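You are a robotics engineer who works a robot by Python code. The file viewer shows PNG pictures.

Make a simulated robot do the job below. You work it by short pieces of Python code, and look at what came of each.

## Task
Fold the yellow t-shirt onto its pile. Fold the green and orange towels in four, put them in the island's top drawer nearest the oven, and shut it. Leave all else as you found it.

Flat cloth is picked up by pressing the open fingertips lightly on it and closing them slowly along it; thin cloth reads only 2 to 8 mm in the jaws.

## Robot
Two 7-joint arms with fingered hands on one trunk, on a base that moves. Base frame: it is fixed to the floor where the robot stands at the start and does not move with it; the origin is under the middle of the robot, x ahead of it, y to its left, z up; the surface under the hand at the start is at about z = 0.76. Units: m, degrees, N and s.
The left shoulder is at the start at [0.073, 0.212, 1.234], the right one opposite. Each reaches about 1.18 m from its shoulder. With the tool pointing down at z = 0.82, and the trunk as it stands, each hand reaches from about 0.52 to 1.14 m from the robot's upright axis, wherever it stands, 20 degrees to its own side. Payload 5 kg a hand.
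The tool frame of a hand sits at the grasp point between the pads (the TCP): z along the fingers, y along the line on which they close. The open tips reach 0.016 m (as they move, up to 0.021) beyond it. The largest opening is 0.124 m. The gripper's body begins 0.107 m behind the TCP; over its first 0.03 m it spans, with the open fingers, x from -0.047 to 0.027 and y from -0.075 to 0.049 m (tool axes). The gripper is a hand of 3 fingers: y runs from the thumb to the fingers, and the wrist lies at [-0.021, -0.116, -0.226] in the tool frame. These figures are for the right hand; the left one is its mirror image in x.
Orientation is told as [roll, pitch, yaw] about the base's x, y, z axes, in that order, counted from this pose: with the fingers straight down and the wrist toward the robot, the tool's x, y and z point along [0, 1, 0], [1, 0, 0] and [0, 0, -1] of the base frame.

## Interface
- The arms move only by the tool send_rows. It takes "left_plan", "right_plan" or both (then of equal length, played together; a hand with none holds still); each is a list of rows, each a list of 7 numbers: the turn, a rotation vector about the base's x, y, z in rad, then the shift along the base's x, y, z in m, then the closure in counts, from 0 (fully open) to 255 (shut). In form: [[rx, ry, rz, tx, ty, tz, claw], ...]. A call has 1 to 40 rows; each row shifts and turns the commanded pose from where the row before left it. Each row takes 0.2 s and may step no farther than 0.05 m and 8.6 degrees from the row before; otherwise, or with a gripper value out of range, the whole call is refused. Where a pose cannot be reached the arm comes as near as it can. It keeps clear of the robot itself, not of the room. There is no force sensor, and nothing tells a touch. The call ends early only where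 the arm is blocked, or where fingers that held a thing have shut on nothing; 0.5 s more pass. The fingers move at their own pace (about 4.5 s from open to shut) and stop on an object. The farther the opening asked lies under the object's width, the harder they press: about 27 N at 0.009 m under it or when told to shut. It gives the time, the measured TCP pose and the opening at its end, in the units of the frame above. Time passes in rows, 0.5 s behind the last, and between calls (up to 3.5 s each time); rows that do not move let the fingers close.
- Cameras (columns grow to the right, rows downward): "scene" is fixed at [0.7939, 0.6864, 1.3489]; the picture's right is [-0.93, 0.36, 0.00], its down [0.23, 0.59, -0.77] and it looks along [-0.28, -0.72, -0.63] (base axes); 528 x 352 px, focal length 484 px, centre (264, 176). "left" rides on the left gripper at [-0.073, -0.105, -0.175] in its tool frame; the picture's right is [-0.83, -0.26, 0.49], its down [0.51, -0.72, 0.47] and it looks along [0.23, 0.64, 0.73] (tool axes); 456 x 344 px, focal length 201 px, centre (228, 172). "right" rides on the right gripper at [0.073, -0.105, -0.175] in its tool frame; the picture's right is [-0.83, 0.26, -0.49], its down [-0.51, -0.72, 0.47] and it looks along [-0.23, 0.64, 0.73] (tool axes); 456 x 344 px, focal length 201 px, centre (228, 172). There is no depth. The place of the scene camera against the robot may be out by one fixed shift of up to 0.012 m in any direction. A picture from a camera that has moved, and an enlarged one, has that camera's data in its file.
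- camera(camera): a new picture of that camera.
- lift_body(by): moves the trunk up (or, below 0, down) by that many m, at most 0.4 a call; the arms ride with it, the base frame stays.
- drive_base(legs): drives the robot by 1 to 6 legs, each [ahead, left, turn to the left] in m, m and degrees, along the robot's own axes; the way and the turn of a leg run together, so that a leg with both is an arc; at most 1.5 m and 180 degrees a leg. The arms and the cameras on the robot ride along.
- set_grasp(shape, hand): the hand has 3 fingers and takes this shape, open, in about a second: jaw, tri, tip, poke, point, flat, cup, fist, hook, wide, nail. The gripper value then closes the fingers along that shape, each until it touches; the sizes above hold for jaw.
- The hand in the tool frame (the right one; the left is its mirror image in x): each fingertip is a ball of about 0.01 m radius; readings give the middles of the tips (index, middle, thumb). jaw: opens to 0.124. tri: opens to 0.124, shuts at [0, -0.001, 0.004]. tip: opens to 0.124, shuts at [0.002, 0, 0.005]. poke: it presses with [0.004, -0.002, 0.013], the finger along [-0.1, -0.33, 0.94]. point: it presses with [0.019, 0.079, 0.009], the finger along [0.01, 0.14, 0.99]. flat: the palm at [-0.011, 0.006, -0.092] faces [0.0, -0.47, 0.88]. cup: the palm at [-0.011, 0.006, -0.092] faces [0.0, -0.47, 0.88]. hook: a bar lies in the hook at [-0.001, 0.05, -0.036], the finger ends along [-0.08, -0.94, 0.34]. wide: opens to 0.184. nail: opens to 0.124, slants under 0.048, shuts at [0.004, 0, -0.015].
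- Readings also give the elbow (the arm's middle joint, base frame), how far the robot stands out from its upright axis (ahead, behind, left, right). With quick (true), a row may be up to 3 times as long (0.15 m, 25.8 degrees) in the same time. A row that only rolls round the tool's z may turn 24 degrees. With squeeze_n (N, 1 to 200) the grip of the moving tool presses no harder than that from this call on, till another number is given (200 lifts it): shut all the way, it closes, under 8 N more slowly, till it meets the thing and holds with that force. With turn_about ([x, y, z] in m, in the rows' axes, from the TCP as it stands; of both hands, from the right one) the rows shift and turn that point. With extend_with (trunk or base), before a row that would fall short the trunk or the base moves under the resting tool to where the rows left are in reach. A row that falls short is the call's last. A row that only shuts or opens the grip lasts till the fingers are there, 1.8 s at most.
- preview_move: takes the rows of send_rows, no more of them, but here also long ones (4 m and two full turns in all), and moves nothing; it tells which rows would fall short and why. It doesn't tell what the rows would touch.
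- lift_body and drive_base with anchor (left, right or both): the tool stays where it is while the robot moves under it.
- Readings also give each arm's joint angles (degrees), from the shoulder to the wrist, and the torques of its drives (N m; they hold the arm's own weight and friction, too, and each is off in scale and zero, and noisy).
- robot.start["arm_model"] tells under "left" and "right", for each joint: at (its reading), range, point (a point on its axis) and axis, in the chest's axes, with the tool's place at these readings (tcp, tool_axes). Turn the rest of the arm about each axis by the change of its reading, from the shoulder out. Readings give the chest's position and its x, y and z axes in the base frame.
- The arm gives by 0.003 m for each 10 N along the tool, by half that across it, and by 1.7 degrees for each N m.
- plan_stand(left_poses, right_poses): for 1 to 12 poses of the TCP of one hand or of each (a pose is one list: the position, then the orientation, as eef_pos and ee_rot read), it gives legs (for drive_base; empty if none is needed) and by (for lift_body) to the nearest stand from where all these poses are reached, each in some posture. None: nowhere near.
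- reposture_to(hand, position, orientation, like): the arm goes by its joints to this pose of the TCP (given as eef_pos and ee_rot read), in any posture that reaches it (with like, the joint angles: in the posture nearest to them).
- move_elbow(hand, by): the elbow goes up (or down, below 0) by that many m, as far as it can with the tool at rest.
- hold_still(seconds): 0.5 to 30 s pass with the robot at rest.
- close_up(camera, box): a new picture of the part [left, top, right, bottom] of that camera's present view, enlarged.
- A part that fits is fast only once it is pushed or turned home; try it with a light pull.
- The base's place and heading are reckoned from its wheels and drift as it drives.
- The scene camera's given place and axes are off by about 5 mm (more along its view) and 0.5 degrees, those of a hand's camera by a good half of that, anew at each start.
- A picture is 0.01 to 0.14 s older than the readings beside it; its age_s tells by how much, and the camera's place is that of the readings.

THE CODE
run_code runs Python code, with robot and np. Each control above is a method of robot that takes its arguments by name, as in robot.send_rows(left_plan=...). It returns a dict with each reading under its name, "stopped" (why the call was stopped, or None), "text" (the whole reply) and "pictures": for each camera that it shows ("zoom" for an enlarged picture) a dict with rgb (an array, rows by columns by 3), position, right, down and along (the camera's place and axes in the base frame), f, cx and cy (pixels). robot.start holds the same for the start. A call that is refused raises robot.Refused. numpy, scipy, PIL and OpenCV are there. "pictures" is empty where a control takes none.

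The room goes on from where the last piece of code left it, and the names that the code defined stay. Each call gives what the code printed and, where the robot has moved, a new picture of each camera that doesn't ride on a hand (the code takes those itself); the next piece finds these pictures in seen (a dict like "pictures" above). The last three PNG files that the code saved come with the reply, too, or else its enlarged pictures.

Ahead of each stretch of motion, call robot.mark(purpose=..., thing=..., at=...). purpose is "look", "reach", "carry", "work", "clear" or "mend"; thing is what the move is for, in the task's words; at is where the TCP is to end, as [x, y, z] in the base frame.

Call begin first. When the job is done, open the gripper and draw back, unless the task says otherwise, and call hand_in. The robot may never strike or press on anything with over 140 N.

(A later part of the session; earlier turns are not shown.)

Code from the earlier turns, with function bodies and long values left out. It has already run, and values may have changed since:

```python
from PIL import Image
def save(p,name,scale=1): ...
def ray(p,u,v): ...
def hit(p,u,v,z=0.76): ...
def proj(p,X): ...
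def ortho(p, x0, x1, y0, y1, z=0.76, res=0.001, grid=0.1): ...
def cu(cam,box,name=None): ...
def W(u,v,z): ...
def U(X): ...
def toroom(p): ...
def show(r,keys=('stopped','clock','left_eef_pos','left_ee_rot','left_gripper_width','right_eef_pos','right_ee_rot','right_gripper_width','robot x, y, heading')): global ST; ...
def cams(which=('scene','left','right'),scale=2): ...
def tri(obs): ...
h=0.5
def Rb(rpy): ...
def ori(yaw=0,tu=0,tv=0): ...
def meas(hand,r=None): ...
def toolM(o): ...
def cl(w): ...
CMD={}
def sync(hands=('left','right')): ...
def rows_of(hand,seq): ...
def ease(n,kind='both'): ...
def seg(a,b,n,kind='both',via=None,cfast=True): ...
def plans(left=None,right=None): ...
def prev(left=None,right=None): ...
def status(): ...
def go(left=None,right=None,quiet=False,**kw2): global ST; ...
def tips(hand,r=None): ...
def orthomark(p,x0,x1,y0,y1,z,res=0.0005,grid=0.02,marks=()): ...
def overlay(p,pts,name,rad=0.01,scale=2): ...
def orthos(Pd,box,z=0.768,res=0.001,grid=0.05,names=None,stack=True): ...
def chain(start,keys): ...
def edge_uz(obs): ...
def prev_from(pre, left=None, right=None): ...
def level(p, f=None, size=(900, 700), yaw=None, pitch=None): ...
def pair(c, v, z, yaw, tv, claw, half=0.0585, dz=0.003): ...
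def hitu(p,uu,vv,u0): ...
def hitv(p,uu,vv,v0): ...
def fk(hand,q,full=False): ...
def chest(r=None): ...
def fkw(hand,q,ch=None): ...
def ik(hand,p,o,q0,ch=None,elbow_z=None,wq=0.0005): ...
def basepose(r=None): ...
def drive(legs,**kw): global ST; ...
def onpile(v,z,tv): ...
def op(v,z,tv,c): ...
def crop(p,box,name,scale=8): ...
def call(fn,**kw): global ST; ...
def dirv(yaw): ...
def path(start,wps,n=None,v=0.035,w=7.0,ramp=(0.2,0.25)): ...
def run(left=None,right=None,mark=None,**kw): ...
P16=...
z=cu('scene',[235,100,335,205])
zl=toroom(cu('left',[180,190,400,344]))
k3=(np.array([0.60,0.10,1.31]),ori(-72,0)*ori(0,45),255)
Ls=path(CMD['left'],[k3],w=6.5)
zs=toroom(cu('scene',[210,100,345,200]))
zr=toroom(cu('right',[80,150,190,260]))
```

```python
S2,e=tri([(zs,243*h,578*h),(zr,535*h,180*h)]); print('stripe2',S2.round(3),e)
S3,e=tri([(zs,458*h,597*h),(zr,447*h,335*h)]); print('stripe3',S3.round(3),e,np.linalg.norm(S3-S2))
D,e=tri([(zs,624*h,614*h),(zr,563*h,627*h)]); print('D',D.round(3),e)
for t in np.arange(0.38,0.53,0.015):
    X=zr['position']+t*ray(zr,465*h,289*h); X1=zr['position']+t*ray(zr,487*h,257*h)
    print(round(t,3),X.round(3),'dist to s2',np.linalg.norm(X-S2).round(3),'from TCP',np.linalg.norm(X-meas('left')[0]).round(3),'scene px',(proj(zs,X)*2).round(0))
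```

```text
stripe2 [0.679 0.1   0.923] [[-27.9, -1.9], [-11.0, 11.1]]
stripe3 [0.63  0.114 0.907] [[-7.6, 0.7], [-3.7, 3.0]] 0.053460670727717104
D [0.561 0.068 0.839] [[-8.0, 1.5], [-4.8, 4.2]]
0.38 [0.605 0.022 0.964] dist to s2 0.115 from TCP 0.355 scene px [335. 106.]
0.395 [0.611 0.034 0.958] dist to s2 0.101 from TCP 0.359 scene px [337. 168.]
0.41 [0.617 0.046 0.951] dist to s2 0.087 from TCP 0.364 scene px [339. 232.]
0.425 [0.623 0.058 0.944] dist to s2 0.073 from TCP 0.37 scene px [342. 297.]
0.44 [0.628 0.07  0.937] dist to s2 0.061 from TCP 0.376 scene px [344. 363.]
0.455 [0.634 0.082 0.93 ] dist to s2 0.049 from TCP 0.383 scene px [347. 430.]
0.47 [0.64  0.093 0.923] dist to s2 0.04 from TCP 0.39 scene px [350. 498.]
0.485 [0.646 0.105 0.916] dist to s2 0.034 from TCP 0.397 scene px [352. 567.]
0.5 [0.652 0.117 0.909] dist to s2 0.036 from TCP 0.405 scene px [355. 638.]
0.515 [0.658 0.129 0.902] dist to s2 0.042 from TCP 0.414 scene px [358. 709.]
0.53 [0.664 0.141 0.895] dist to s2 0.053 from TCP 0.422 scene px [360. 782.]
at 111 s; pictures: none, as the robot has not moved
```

```python
oD=ori(12)*ori(0,0,58); zt=toolM(oD)[:,2]
pD=np.array([0.569,0.066,0.862])
Rs=path(CMD['right'],[(pD-0.08*zt,oD,cl(0.075)),(pD,oD,cl(0.075))],v=0.028)
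if run(None,Rs,mark=('reach','green towel, lowest corner',pD)):
    zs=toroom(cu('scene',[190,90,370,220])); zs['rgb']=(255*(zs['rgb']/255.)**1.3).astype(np.uint8); save(zs,'a.png',2)
    zr=toroom(cu('right',[110,120,310,290])); save(zr,'b.png',2)
```

```text
right_plan 13 max step 0.026 1.7
every row is in reach
right fingertips at the last pose, as now bent (base frame): [[0.58, 0.168, 0.866], [0.585, 0.156, 0.845], [0.521, 0.14, 0.859]]
left uvz [0.5991 0.1007 1.3102] err mm [-0.9  0.7  0.2] rot err [-0.  -0.2  0.1] w 0.0 
   q [95.0, 17.9, -24.6, 79.5, 105.4, -74.5, -38.5] tq [50.62, 5.03, 12.49, 5.52, 1.18, 1.45, 0.44] 
   tips [[-0.0078, 0.0089, 0.0045], [0.0162, 0.0073, 0.003], [0.0011, -0.0061, 0.0018]] elbow [0.22  0.389 1.091]
right uvz [0.5686 0.0678 0.8611] err mm [-0.4  1.8 -0.9] rot err [-0.   0.1 -0. ] w 0.0745 
   q [79.8, 51.5, -74.1, 102.8, 50.2, -16.9, 85.1] tq [41.89, 7.82, 16.01, 11.31, -0.43, 1.41, -0.11] 
   tips [[0.0087, 0.0455, 0.0046], [-0.0162, 0.0471, 0.0051], [-0.0002, -0.0478, 0.0037]] elbow [ 0.284 -0.533  1.045]
stopped None clock 114.4 chest [-0.133 -0.06   1.245]
at 115 s; pictures: scene, a.png, b.png
```

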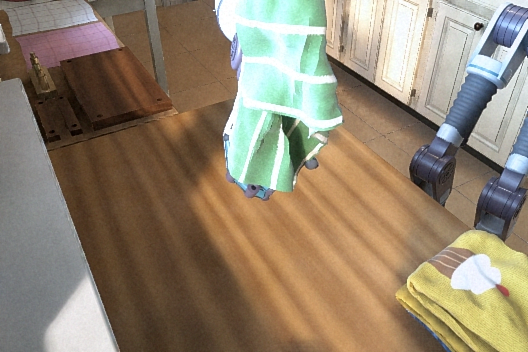

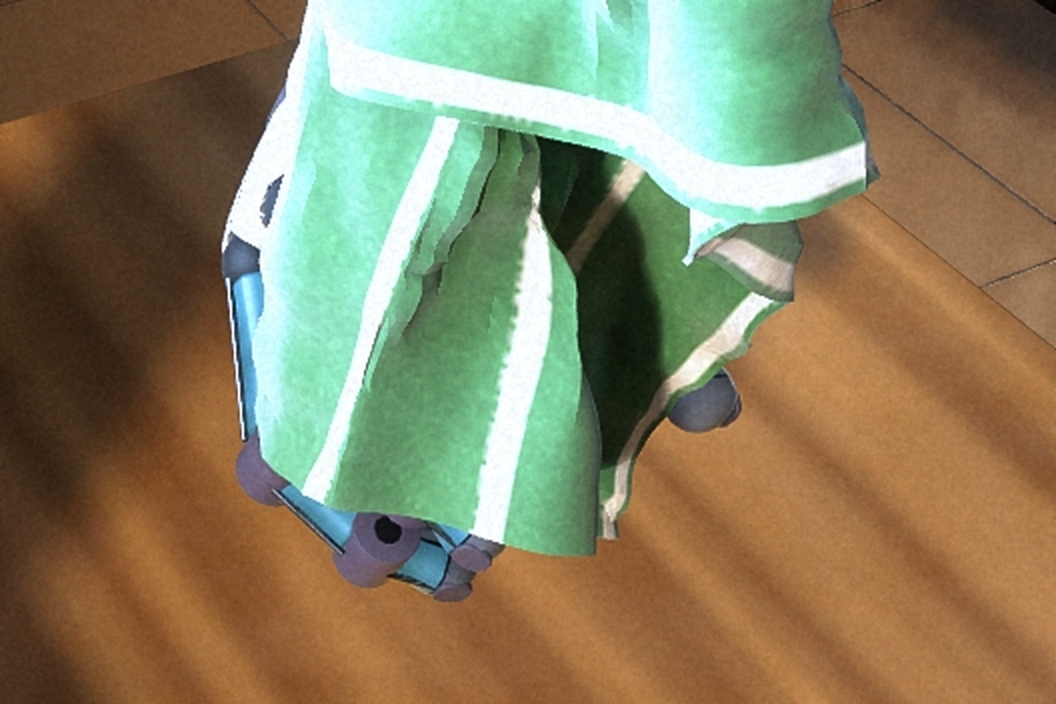

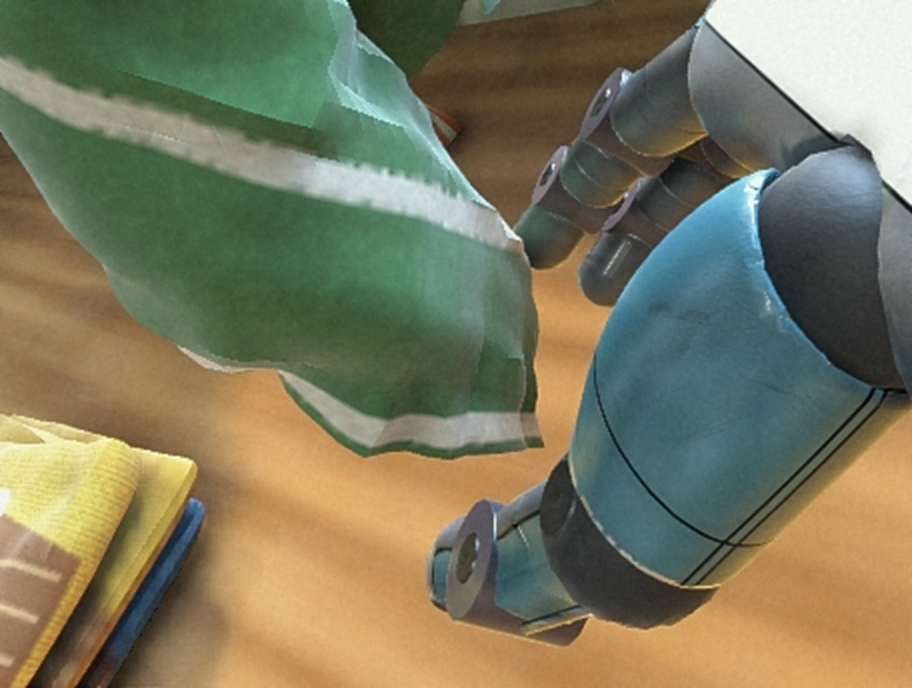

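```python
def intool(hand,X):
    p,o=meas(hand); return (toolM(o).T@(np.array(X)-p)).round(3)
D2,e=tri([(zs,618*h,538*h),(zr,543*h,446*h)]); print(D2.round(3),e,intool('right',D2))
zr_old=dict(position=np.array(toroom(P16['right'])['position']))
print('thumb px',proj(zs,tips('right')[2])*2,'seen (700,402)')
E,e=tri([(zs,668*h,410*h),(zr,365*h,455*h)]); print(E.round(3),e,intool('right',E))
```

```text
[0.557 0.076 0.84 ] [[-8.6, 0.2], [-7.5, 5.7]] [-0.013 -0.009  0.02 ]
thumb px [678.21921408 421.96763615] seen (700,402)
[0.535 0.082 0.884] [[8.1, -1.5], [8.8, -5.9]] [ 0.03  -0.03   0.005]
at 115 s; pictures: none, as the robot has not moved
```

```python
def shifted(p,X,uv):
    d=(np.array(X)-p['position'])@p['along']; e=np.array(uv)-proj(p,X)
    return -(e[0]*p['right']+e[1]*p['down'])*d/p['f']
SOFF=shifted(zs,tips('right')[2],(700*h,402*h)); print(SOFF.round(4))
def sc(p):
    q=dict(p); q['position']=p['position']+SOFF; return q
D2,e=tri([(sc(zs),618*h,538*h),(zr,543*h,446*h)]); print(D2.round(3),e,intool('right',D2))
E,e=tri([(sc(zs),668*h,410*h),(zr,365*h,455*h)]); print(E.round(3),e,intool('right',E))
overlay(sc(zs),tips('right'),'a.png')
```

```text
[ 0.0076  0.0001 -0.0046]
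[0.562 0.078 0.835] [[-3.0, 0.1], [-2.6, 2.0]] [-0.016 -0.004  0.023]
[0.539 0.083 0.88 ] [[14.6, -2.8], [15.4, -10.4]] [ 0.028 -0.026  0.008]
at 115 s; pictures: a.png
```

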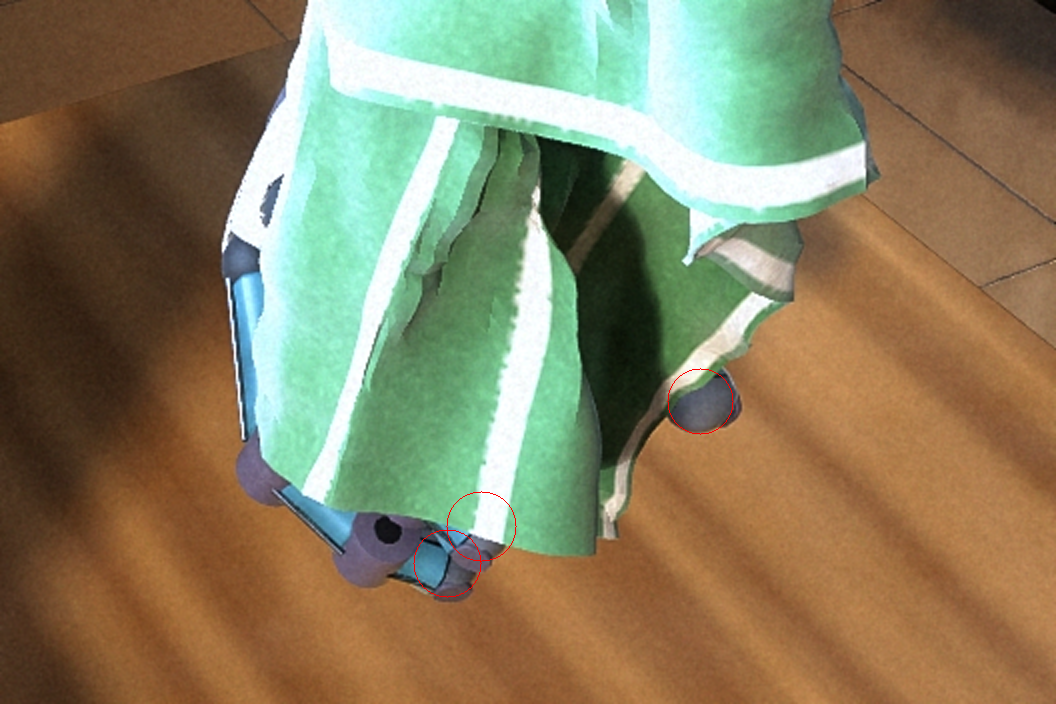

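```python
M=toolM(oD); p2=pD+M@np.array([0.004,-0.003,0.009])
Rs=seg(CMD['right'],(p2,oD,255),2,'lin')+[(p2,oD,255)]*13
go(None,Rs)
zr=toroom(cu('right',[110,120,310,290])); save(zr,'b.png',2)
print(np.linalg.norm(meas('left')[0]-meas('right')[0]))
```

```text
left uvz [0.5991 0.1007 1.3101] err mm [-0.9  0.7  0.1] rot err [-0.  -0.2  0.1] w 0.0 
   q [95.0, 17.9, -24.6, 79.5, 105.4, -74.5, -38.5] tq [51.38, 5.34, 12.81, 5.55, 1.2, 1.44, 0.44] 
   tips [[-0.0078, 0.0089, 0.0045], [0.0162, 0.0073, 0.003], [0.0011, -0.0061, 0.0018]] elbow [0.22  0.389 1.091]
right uvz [0.5636 0.0765 0.86  ] err mm [-0.5  1.6 -0.6] rot err [-0.  0. -0.] w 0.0 
   q [78.4, 50.6, -72.5, 103.2, 48.2, -18.2, 86.2] tq [42.32, 7.89, 14.76, 11.44, -0.13, 1.42, -0.1] 
   tips [[0.0092, 0.0038, 0.0058], [-0.0159, 0.0032, 0.004], [-0.0015, -0.0123, 0.0034]] elbow [ 0.283 -0.528  1.036]
stopped None clock 118.4 chest [-0.133 -0.06   1.245]
0.45214588353760343
at 119 s; pictures: scene, b.png
```

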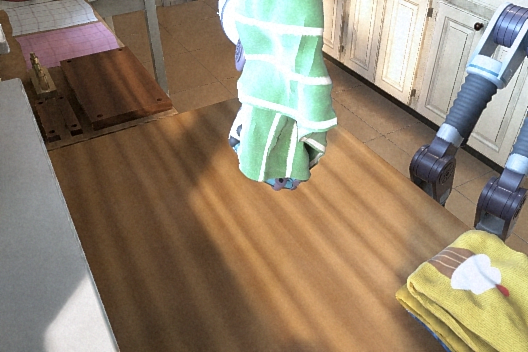

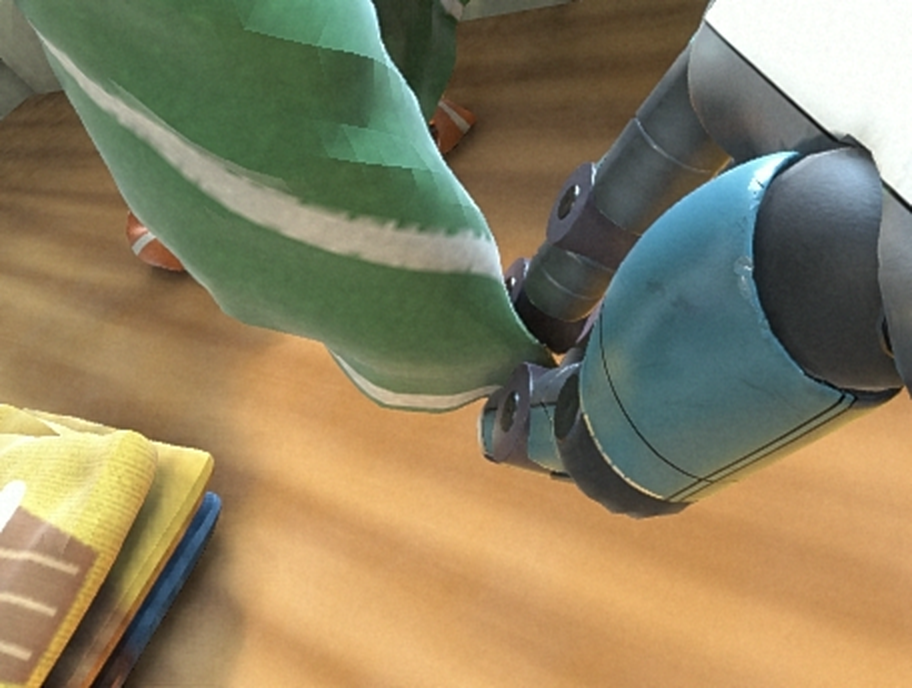

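```python
Le=(np.array([0.70,0.17,1.06]),ori(-50)*ori(0,22),255); Re=(np.array([0.70,-0.265,1.06]),ori(10)*ori(0,15,25),255)
Ls=path(CMD['left'],[([0.64,0.16,1.21],ori(-62)*ori(0,34),255),Le],n=18); Rs=path(CMD['right'],[([0.62,-0.13,0.93],ori(12)*ori(0,6,44),255),Re],n=18)
print(max(np.linalg.norm(a[0]-b[0]) for a,b in zip(Ls,Rs)))
if run(Ls,Rs,mark=('work','green towel, spread it',Re[0])):
    P17=cams()
```

```text
0.44624495161874195
left_plan 18 max step 0.019 2.4
right_plan 18 max step 0.029 3.2
every row is in reach
left fingertips at the last pose, as now bent (base frame): [[0.67, 0.258, 1.06], [0.684, 0.276, 1.06], [0.664, 0.274, 1.056]]
right fingertips at the last pose, as now bent (base frame): [[0.732, -0.149, 1.06], [0.738, -0.17, 1.049], [0.72, -0.161, 1.053]]
left uvz [0.6988 0.1702 1.0591] err mm [-1.2  0.2 -0.9] rot err [-0.  -0.1 -0.1] w 0.0 
   q [90.2, 21.8, -38.3, 73.0, 82.7, -66.3, -34.8] tq [52.39, 8.5, 16.02, 6.35, 0.34, 1.18, 0.34] 
   tips [[-0.0103, 0.0095, 0.0059], [0.0151, 0.0074, 0.0034], [-0.0005, -0.0059, 0.002]] elbow [0.191 0.407 1.051]
right uvz [ 0.7001 -0.2629  1.0588] err mm [ 0.1  2.1 -1.2] rot err [-0.2 -0.   0. ] w 0.0 
   q [107.5, 76.0, -79.9, 104.0, 67.7, -37.4, 54.8] tq [35.49, 4.05, 15.86, 0.78, -0.82, 1.18, 0.03] 
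   tips [[0.0092, 0.0038, 0.0058], [-0.0159, 0.0032, 0.004], [-0.0015, -0.0123, 0.0034]] elbow [ 0.201 -0.662  1.215]
stopped None clock 123.3 chest [-0.132 -0.06   1.244]
at 124 s; pictures: scene, scene.png, left.png, right.png
```

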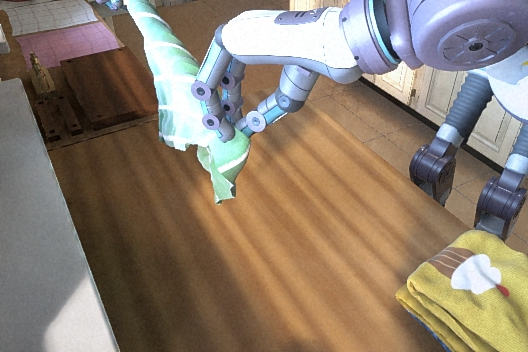

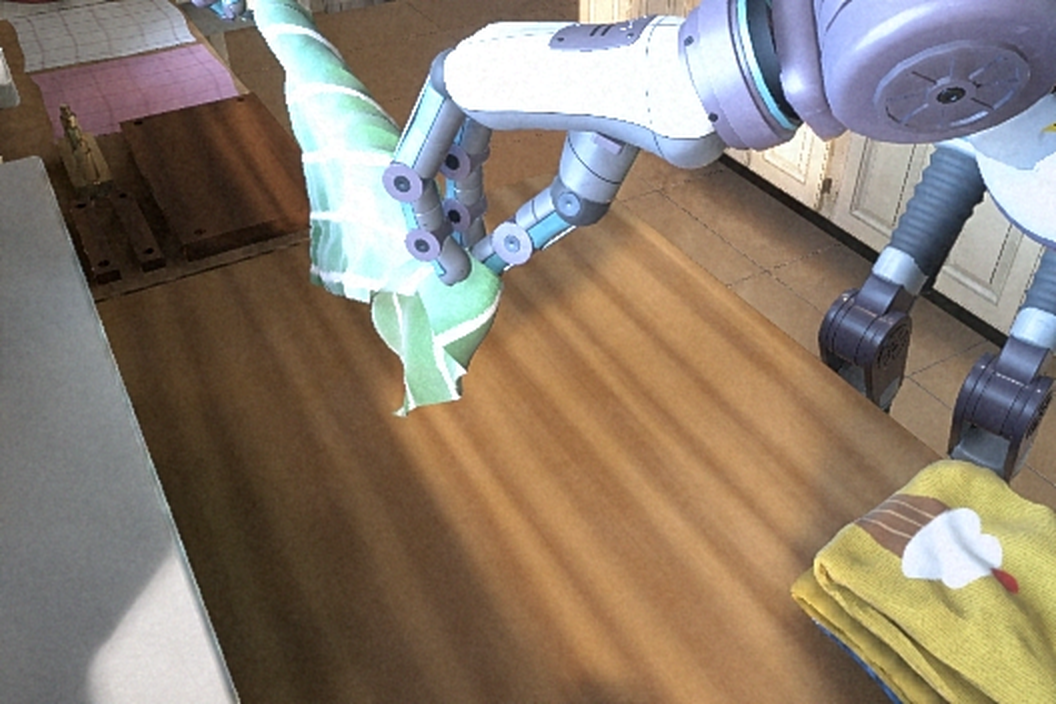

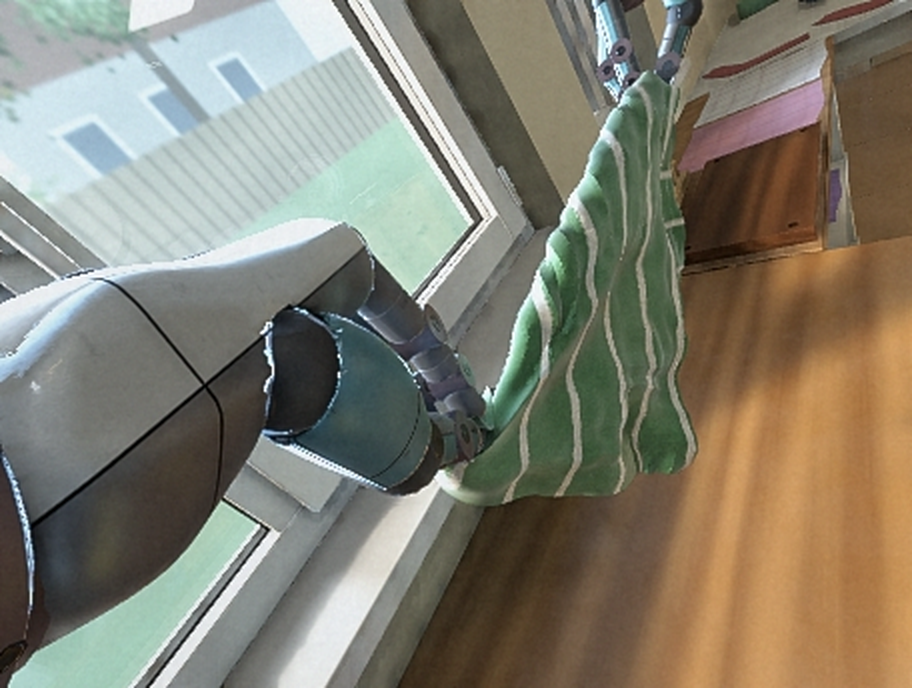

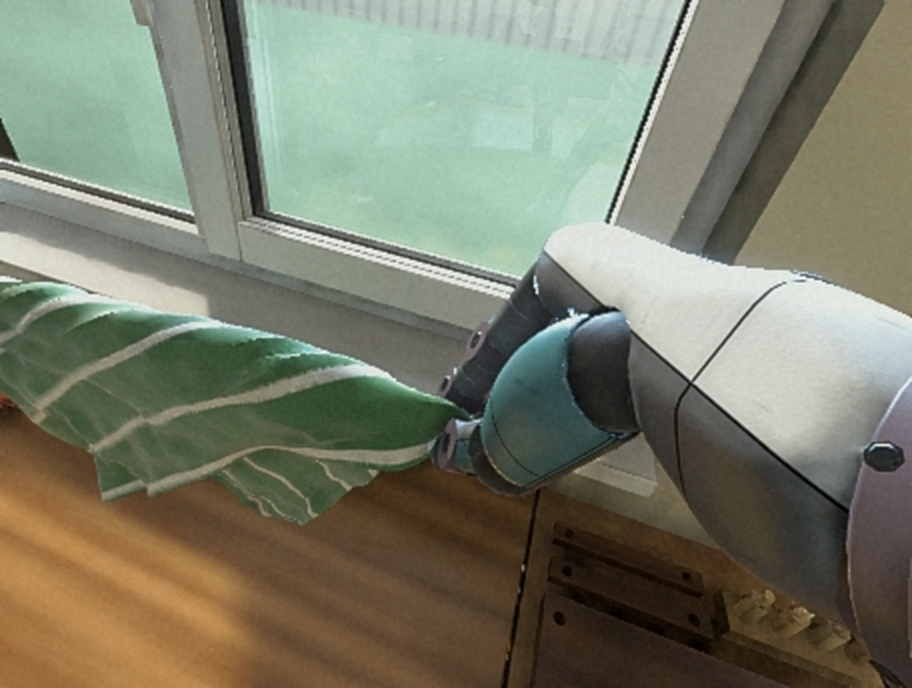

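```python
def both(keys,vL,vR,oL,oR,c=255):
    L=[([k[0],vL,k[1]+0.003],oL(k),c) for k in keys]; R=[([k[0],vR,k[1]-0.003],oR(k),c) for k in keys]; return L,R
keys=[(0.69,0.995,22),(0.645,0.945,20),(0.56,0.875,16),(0.475,0.815,12),(0.435,0.795,10)]
Lw,Rw=both(keys,0.172,-0.268,lambda k:ori(-50)*ori(0,k[2]),lambda k:ori(10)*ori(0,k[2]-5,20))
Ls=path(CMD['left'],Lw,n=17); Rs=path(CMD['right'],Rw,n=17)
if run(Ls,Rs,mark=('work','green towel, lay it out',Rw[-1][0])):
    P18=cams()
```

```text
left_plan 17 max step 0.028 1.1
right_plan 17 max step 0.028 1.8
every row is in reach
left fingertips at the last pose, as now bent (base frame): [[0.405, 0.219, 0.795], [0.421, 0.239, 0.795], [0.4, 0.236, 0.795]]
right fingertips at the last pose, as now bent (base frame): [[0.47, -0.19, 0.79], [0.476, -0.212, 0.783], [0.458, -0.204, 0.786]]
left uvz [0.4342 0.171  0.7979] err mm [-0.8 -1.  -0.1] rot err [-0.4 -0.2 -0.1] w 0.0002 
   q [58.7, 42.4, -42.5, 109.1, 69.8, -57.1, -23.6] tq [33.06, 16.83, 17.31, 5.73, 0.05, 0.76, 0.26] 
   tips [[-0.0103, 0.0095, 0.0059], [0.0151, 0.0074, 0.0034], [-0.0015, -0.005, 0.002]] elbow [-0.042  0.498  0.932]
right uvz [ 0.435  -0.2659  0.7916] err mm [-0.   2.1 -0.4] rot err [ 0.2 -0.4 -0.1] w 0.0 
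   q [75.6, 87.1, -84.8, 128.0, 16.0, -30.5, 94.8] tq [20.11, 16.53, 11.28, 7.53, -0.88, 0.2, -0.06] 
   tips [[0.0094, 0.0053, 0.0046], [-0.0151, 0.0028, 0.0052], [-0.0009, -0.0114, 0.004]] elbow [ 0.107 -0.709  1.198]
stopped None clock 130.2 chest [-0.133 -0.06   1.244]
at 130 s; pictures: scene, scene.png, left.png, right.png
```

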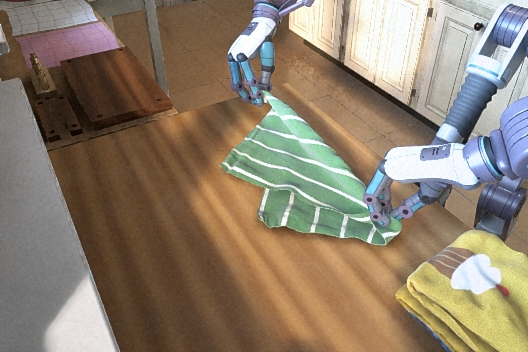

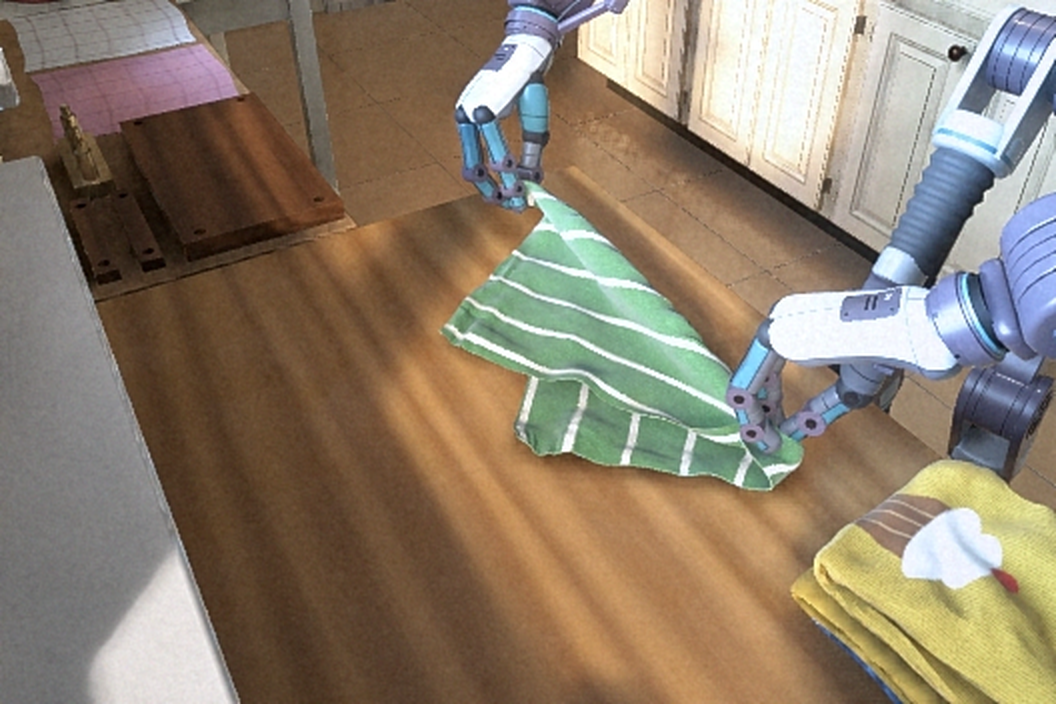

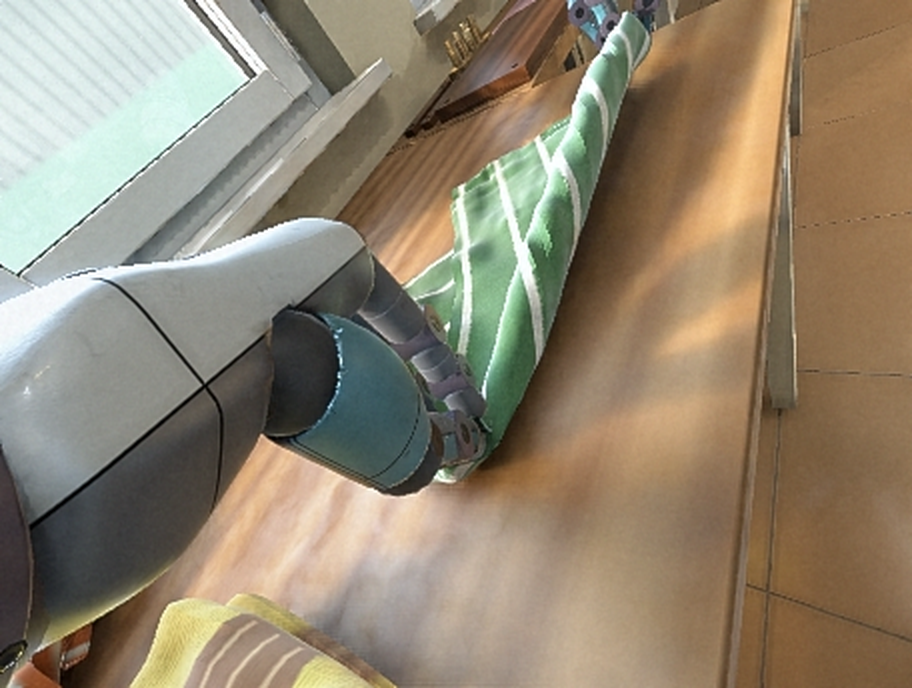

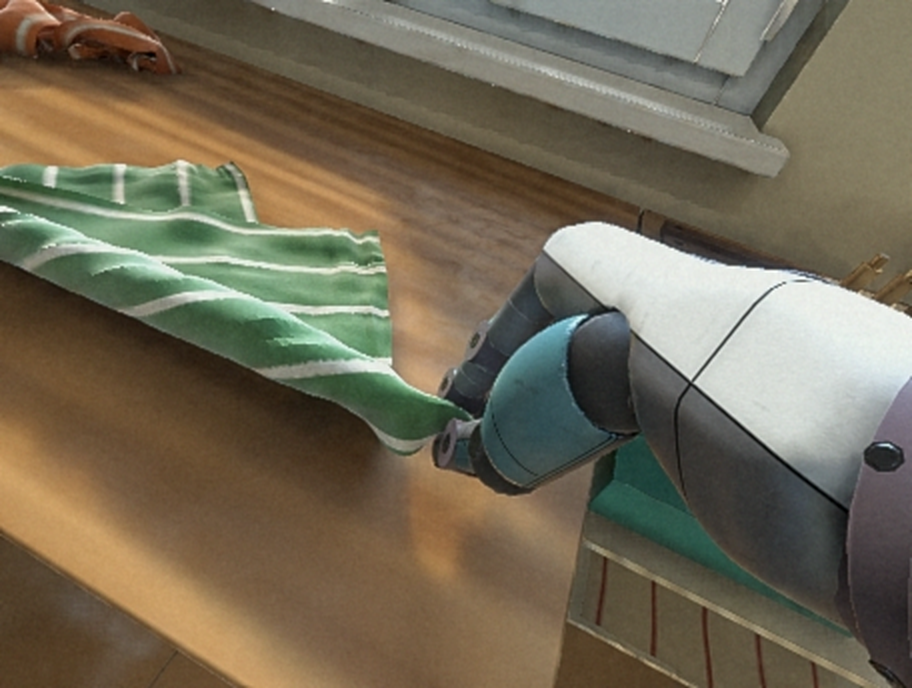

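```python
zs=sc(toroom(cu('scene',[190,80,430,260])))
Image.fromarray(ortho(zs,0.36,0.74,-0.32,0.24,z=0.762,res=0.0006,grid=0.02)).save('a.png')
R18=toroom(P18['right'])
print(hit(R18,378*h,231*h,0.760).round(3),hit(sc(toroom(P18['scene'])),441*h,334*h,0.760).round(3),tri([(R18,378*h,231*h),(sc(toroom(P18['scene'])),441*h,334*h)]))
Image.fromarray(ortho(R18,0.36,0.74,-0.32,0.24,z=0.760,res=0.0006,grid=0.02)).save('b.png')
```

```text
[ 0.618 -0.112  0.76 ] [ 0.606 -0.121  0.76 ] (array([ 0.60866471, -0.11615999,  0.76544039]), [[-0.5, 0.2], [-0.5, -0.2]])
at 130 s; pictures: a.png, b.png
```

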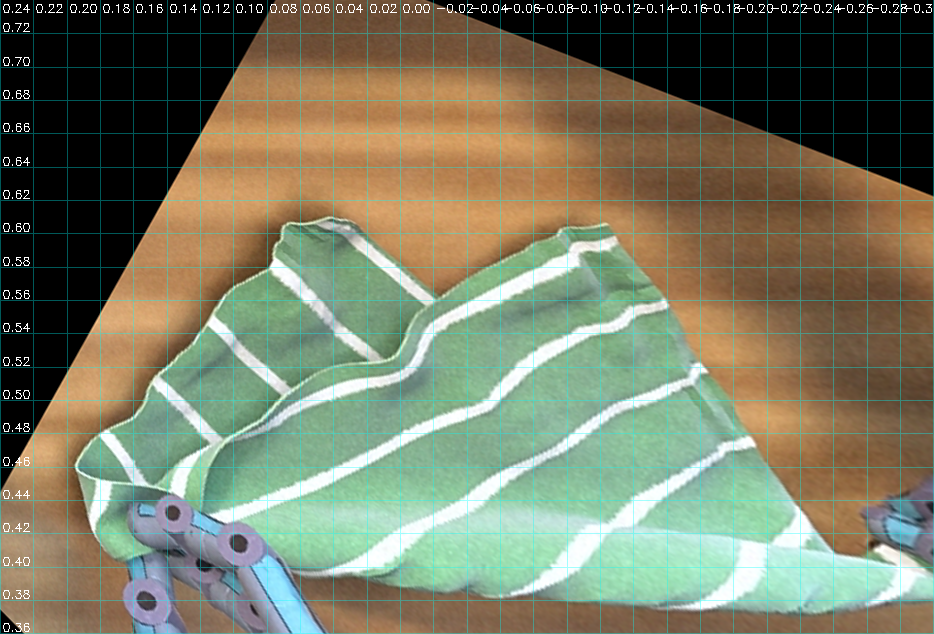

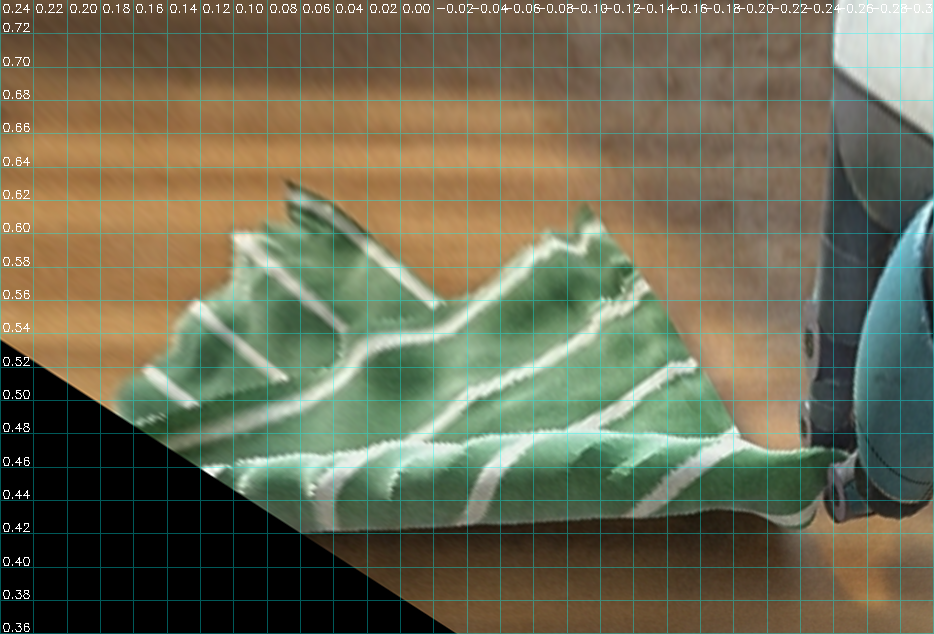

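```python
c25=cl(0.026); p0,o0,_=CMD['right']
Rg=(np.array([0.593,-0.101,0.7725]),ori(29),c25)
Rs=[(p0,o0,c25)]*2+path((p0,o0,c25),[(p0+[0.0,-0.012,0.02],o0,c25),([0.50,-0.22,0.85],ori(20,0,8),c25),([0.59,-0.105,0.825],ori(29),c25),(Rg[0]+[0,0,0.022],ori(29),c25)],v=0.028,ramp=(0.35,0.25))
if run(None,Rs,mark=('reach','green towel, next corner',Rg[0])):
    zr=toroom(cu('right',[150,130,330,290])); save(zr,'b.png',2)
    Image.fromarray(orthomark(zr,0.53,0.67,-0.17,-0.03,0.762,res=0.00025,marks=tips('right'))).save('a.png')
```

```text
right_plan 17 max step 0.027 3.7
every row is in reach
right fingertips at the last pose, as now bent (base frame): [[0.6, -0.002, 0.789], [0.612, -0.023, 0.789], [0.593, -0.02, 0.79]]
left uvz [0.4344 0.1724 0.7981] err mm [-0.6  0.4  0.1] rot err [-0.3 -0.1 -0.1] w 0.0002 
   q [58.8, 42.4, -42.5, 109.0, 69.8, -57.3, -23.5] tq [31.89, 15.37, 17.0, 6.68, 0.61, 1.2, 0.38] 
   tips [[-0.0103, 0.0095, 0.0059], [0.0151, 0.0074, 0.0034], [-0.0015, -0.005, 0.002]] elbow [-0.04   0.498  0.933]
right uvz [ 0.5925 -0.0994  0.7938] err mm [-0.5  1.6 -0.7] rot err [ 0.2  0.1 -0.3] w 0.0269 
   q [93.6, 56.2, -86.1, 106.5, 44.5, -51.2, 50.3] tq [40.82, 5.75, 15.22, 7.68, -0.96, 0.94, 0.16] 
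   tips [[0.0081, 0.023, 0.0046], [-0.0161, 0.0232, 0.0053], [-0.0003, -0.0244, 0.0031]] elbow [ 0.299 -0.556  1.118]
stopped None clock 134.8 chest [-0.132 -0.06   1.244]
at 135 s; pictures: scene, b.png, a.png
```

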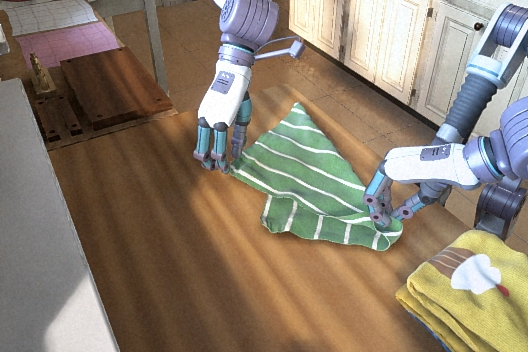

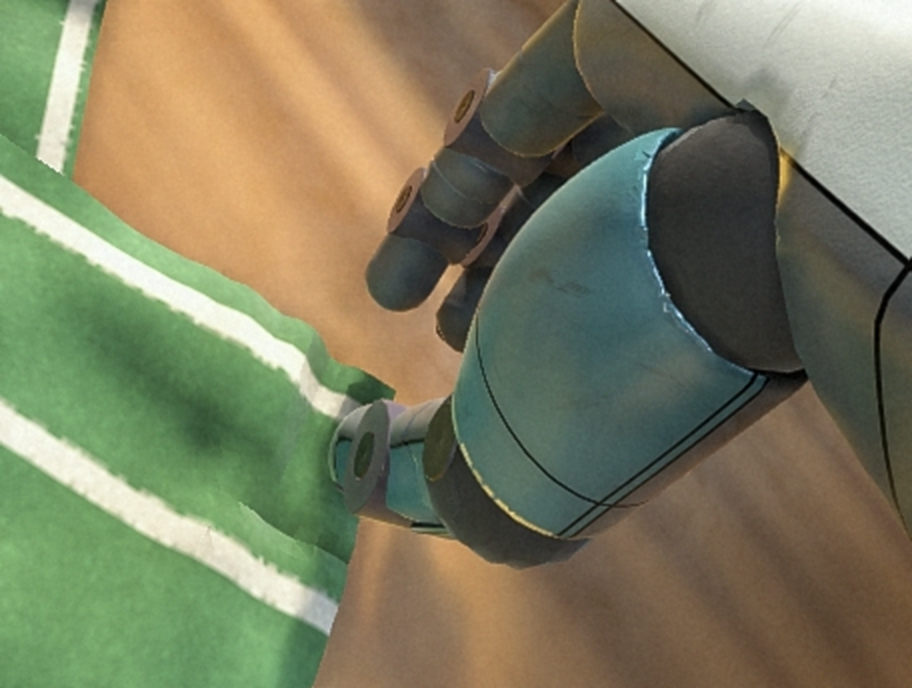

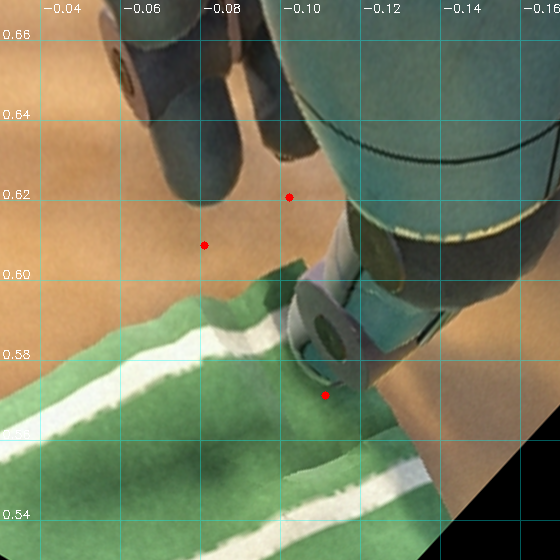

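```python
Rg=(np.array([0.590,-0.096,0.771]),ori(29),c25)
go(None,seg(CMD['right'],Rg,3,'out'))
err=meas('right')[0][2]-Rg[0][2]; print(err)
if err>0.0008:
    Rc=(Rg[0]-0.015*dirv(29),ori(29),255)
    go(None,seg(Rg,Rc,6,'lin',cfast=False)+[Rc,Rc])
zr=toroom(cu('right',[150,130,330,290])); save(zr,'b.png',2)
```

```text
left uvz [0.4337 0.1721 0.7986] err mm [-1.3  0.1  0.6] rot err [-0.2 -0.2 -0.1] w 0.0002 
   q [58.8, 42.4, -42.5, 109.1, 69.8, -57.3, -23.5] tq [32.27, 14.88, 17.02, 6.76, 0.51, 1.23, 0.39] 
   tips [[-0.0103, 0.0095, 0.0059], [0.0151, 0.0074, 0.0034], [-0.0015, -0.005, 0.002]] elbow [-0.041  0.498  0.932]
right uvz [ 0.5892 -0.0939  0.7739] err mm [-0.8  2.1  2.9] rot err [ 0.2  0.1 -0.2] w 0.0272 
   q [92.9, 55.2, -87.5, 105.6, 42.6, -50.0, 51.8] tq [37.4, 4.46, 12.02, 5.81, -0.34, 0.59, 0.0] 
   tips [[0.0081, 0.023, 0.0046], [-0.0161, 0.0232, 0.0053], [-0.0003, -0.0244, 0.0031]] elbow [ 0.301 -0.549  1.11 ]
stopped None clock 135.7 chest [-0.133 -0.06   1.244]
0.0029000000000000137
left uvz [0.4337 0.1723 0.7984] err mm [-1.3  0.3  0.4] rot err [-0.3 -0.1 -0.1] w 0.0002 
   q [58.8, 42.4, -42.5, 109.1, 69.8, -57.3, -23.5] tq [32.22, 15.49, 16.98, 6.91, 0.58, 1.17, 0.41] 
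   tips [[-0.0103, 0.0095, 0.0059], [0.0151, 0.0074, 0.0034], [-0.0015, -0.005, 0.002]] elbow [-0.04   0.499  0.932]
right uvz [ 0.5766 -0.1     0.7719] err mm [-0.3  3.3  0.9] rot err [ 0.3  0.1 -0.2] w 0.0034 
   q [92.0, 56.6, -87.2, 107.6, 41.2, -50.1, 52.9] tq [39.13, 6.56, 13.18, 6.62, -0.78, 0.52, -0.04] 
   tips [[0.0066, 0.0088, 0.0043], [-0.0152, 0.006, 0.0017], [-0.0008, -0.0035, -0.0004]] elbow [ 0.293 -0.559  1.109]
stopped None clock 137.7 chest [-0.133 -0.06   1.244]
at 138 s; pictures: scene, b.png
```

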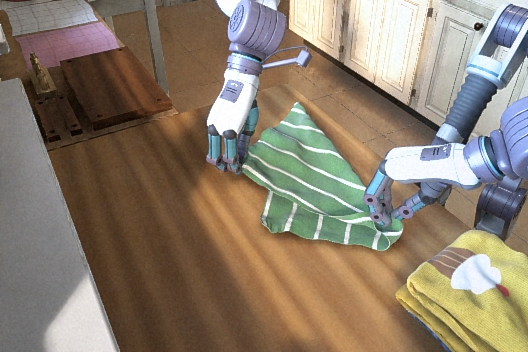

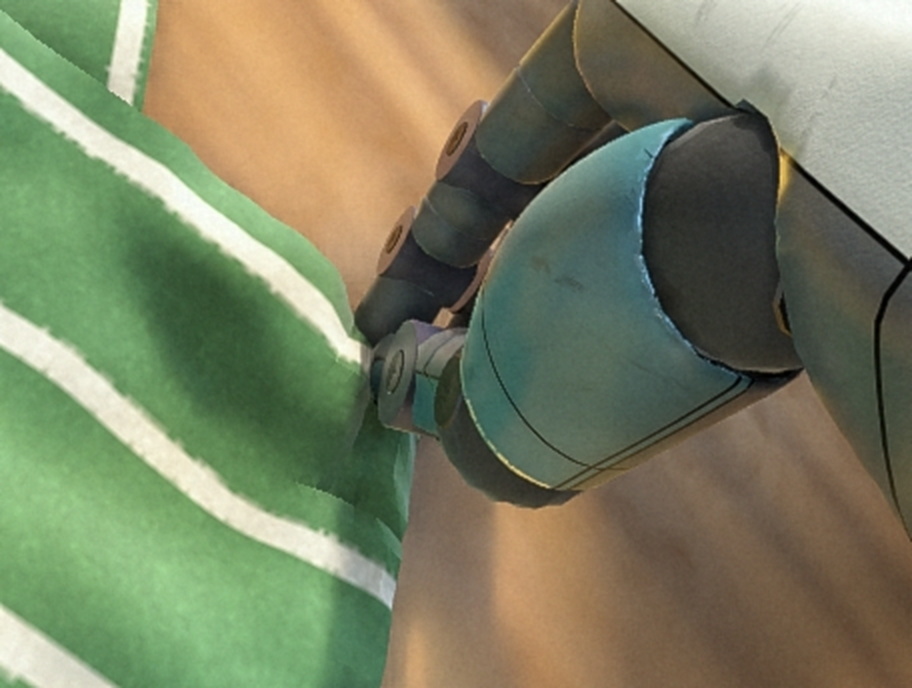

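```python
Le=(np.array([0.385,0.055,1.10]),ori(-55)*ori(0,30),255); Re=(np.array([0.385,-0.28,1.10]),ori(5)*ori(0,25,12),255)
Ls=path(CMD['left'],[([0.43,0.13,0.93],ori(-52)*ori(0,18),255),Le],n=17); Rs=path(CMD['right'],[([0.51,-0.18,0.93],ori(18)*ori(0,12,6),255),Re],n=17)
print(max(np.linalg.norm(a[0]-b[0]) for a,b in zip(Ls,Rs)))
if run(Ls,Rs,mark=('work','green towel, spread it by a long edge',Re[0])):
    P19=cams()
```

```text
0.335
left_plan 17 max step 0.024 1.5
right_plan 17 max step 0.03 2.9
right hand would fall short: row 12, 13, 14, 15, 16, 17 (row 12: joint 4 at its end (1 is at the shoulder); short by 0.021 m and 2.0 degrees; the last pose is in reach with the trunk moved by -0.3 m; with extend_with the robot looks for a place from which the rows are in reach)
left fingertips at the last pose, as now bent (base frame): [[0.372, 0.096, 1.1], [0.389, 0.114, 1.1], [0.369, 0.112, 1.096]]
right fingertips at the last pose, as now bent (base frame): [[0.429, -0.211, 1.101], [0.431, -0.233, 1.097], [0.419, -0.221, 1.098]]
NOT RUN
at 138 s; pictures: scene
```

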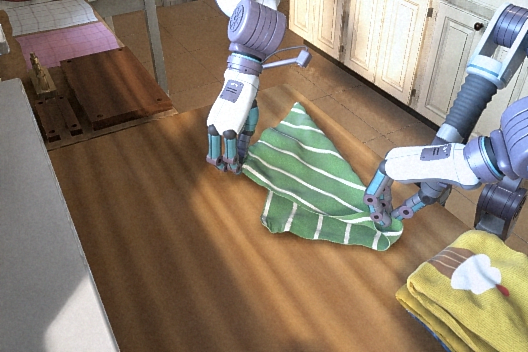

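```python
Le=(np.array([0.39,0.055,1.10]),ori(-55)*ori(0,28),255); Re=(np.array([0.39,-0.28,1.10]),ori(15)*ori(0,0,28),255)
Ls=path(CMD['left'],[([0.43,0.13,0.93],ori(-52)*ori(0,18),255),Le],n=17); Rs=path(CMD['right'],[([0.51,-0.18,0.93],ori(22)*ori(0,0,14),255),Re],n=17)
if run(Ls,Rs,mark=('work','green towel, spread it by a long edge',Re[0])):
    P19=cams()
```

```text
left_plan 17 max step 0.023 1.4
right_plan 17 max step 0.03 2.5
every row is in reach
left fingertips at the last pose, as now bent (base frame): [[0.377, 0.097, 1.1], [0.394, 0.115, 1.1], [0.374, 0.113, 1.096]]
right fingertips at the last pose, as now bent (base frame): [[0.431, -0.208, 1.099], [0.436, -0.228, 1.09], [0.424, -0.221, 1.099]]
STOPPED clock: 140.4
left_eef_pos: [0.4021, 0.1668, 0.989]
left_ee_rot: [-0.2, -21.4, -44.5]
left_gripper_width: 0.0
left_shape: jaw
left_fingertips: [[-0.0103, 0.0095, 0.0059], [0.0151, 0.0074, 0.0034], [-0.0002, -0.0054, 0.0019]]
left_joint angles: [66.2, 41.1, -36.2, 121.4, 75.2, -61.2, -12.4]
left_joint torques: [33.67, 13.07, 16.58, 4.41, 0.51, 1.43, 0.46]
left_elbow: [-0.0709, 0.499, 0.9609]
right_eef_pos: [0.504, -0.1362, 0.9842]
right_ee_rot: [18.2, -0.1, 28.1]
right_gripper_width: 0.0
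right_shape: jaw
right_fingertips: [[0.0069, 0.0052, 0.0055], [-0.0155, 0.0028, 0.0035], [-0.002, -0.006, 0.0024]]
right_joint angles: [99.1, 83.6, -76.6, 128.2, 70.5, -48.8, 51.6]
right_joint torques: [26.2, 6.56, 14.11, 1.99, -0.39, 1.09, -0.04]
right_elbow: [0.243, -0.6659, 1.2149]
left joints allow a turn about the tool's z of: [180.0, -150.0]
right joints allow a turn about the tool's z of: [120.0, -210.0]
trunk travel left (down, up): [-0.429, 0.134]
robot x, y, heading: [-0.1722, -0.1004, 23.1]
stands out: [0.68, 0.26, 0.6, 0.76]
chest position: [-0.1213, -0.0781, 1.2442]
chest axes: [[0.8148, 0.3491, -0.4629], [-0.3939, 0.9191, -0.0003], [0.4254, 0.1826, 0.8864]]
stopped in row 11 (right hand): the held thing left the tool; the commanded pose is now the measured one
left uvz [0.422 0.107 0.989] err mm [  32.   52. -111.] rot err [5.2 4.  2.1] w 0.0 
   q [66.2, 41.1, -36.2, 121.4, 75.2, -61.2, -12.4] tq [33.67, 13.07, 16.58, 4.41, 0.51, 1.43, 0.46] 
   tips [[-0.0103, 0.0095, 0.0059], [0.0151, 0.0074, 0.0034], [-0.0002, -0.0054, 0.0019]] elbow [0.002 0.504 0.961]
right uvz [ 0.4791 -0.2075  0.9842] err mm [  89.1   72.5 -115.8] rot err [-9.3 -3.   4.8] w 0.0 
   q [99.1, 83.6, -76.6, 128.2, 70.5, -48.8, 51.6] tq [26.2, 6.56, 14.11, 1.99, -0.39, 1.09, -0.04] 
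   tips [[0.0069, 0.0052, 0.0055], [-0.0155, 0.0028, 0.0035], [-0.002, -0.006, 0.0024]] elbow [ 0.144 -0.694  1.215]
stopped stopped in row 11 (right hand): the held thing left the tool; the commanded pose is now the measured one clock 140.4 chest [-0.131 -0.06   1.244]
at 141 s; pictures: scene, scene.png, left.png, right.png
```

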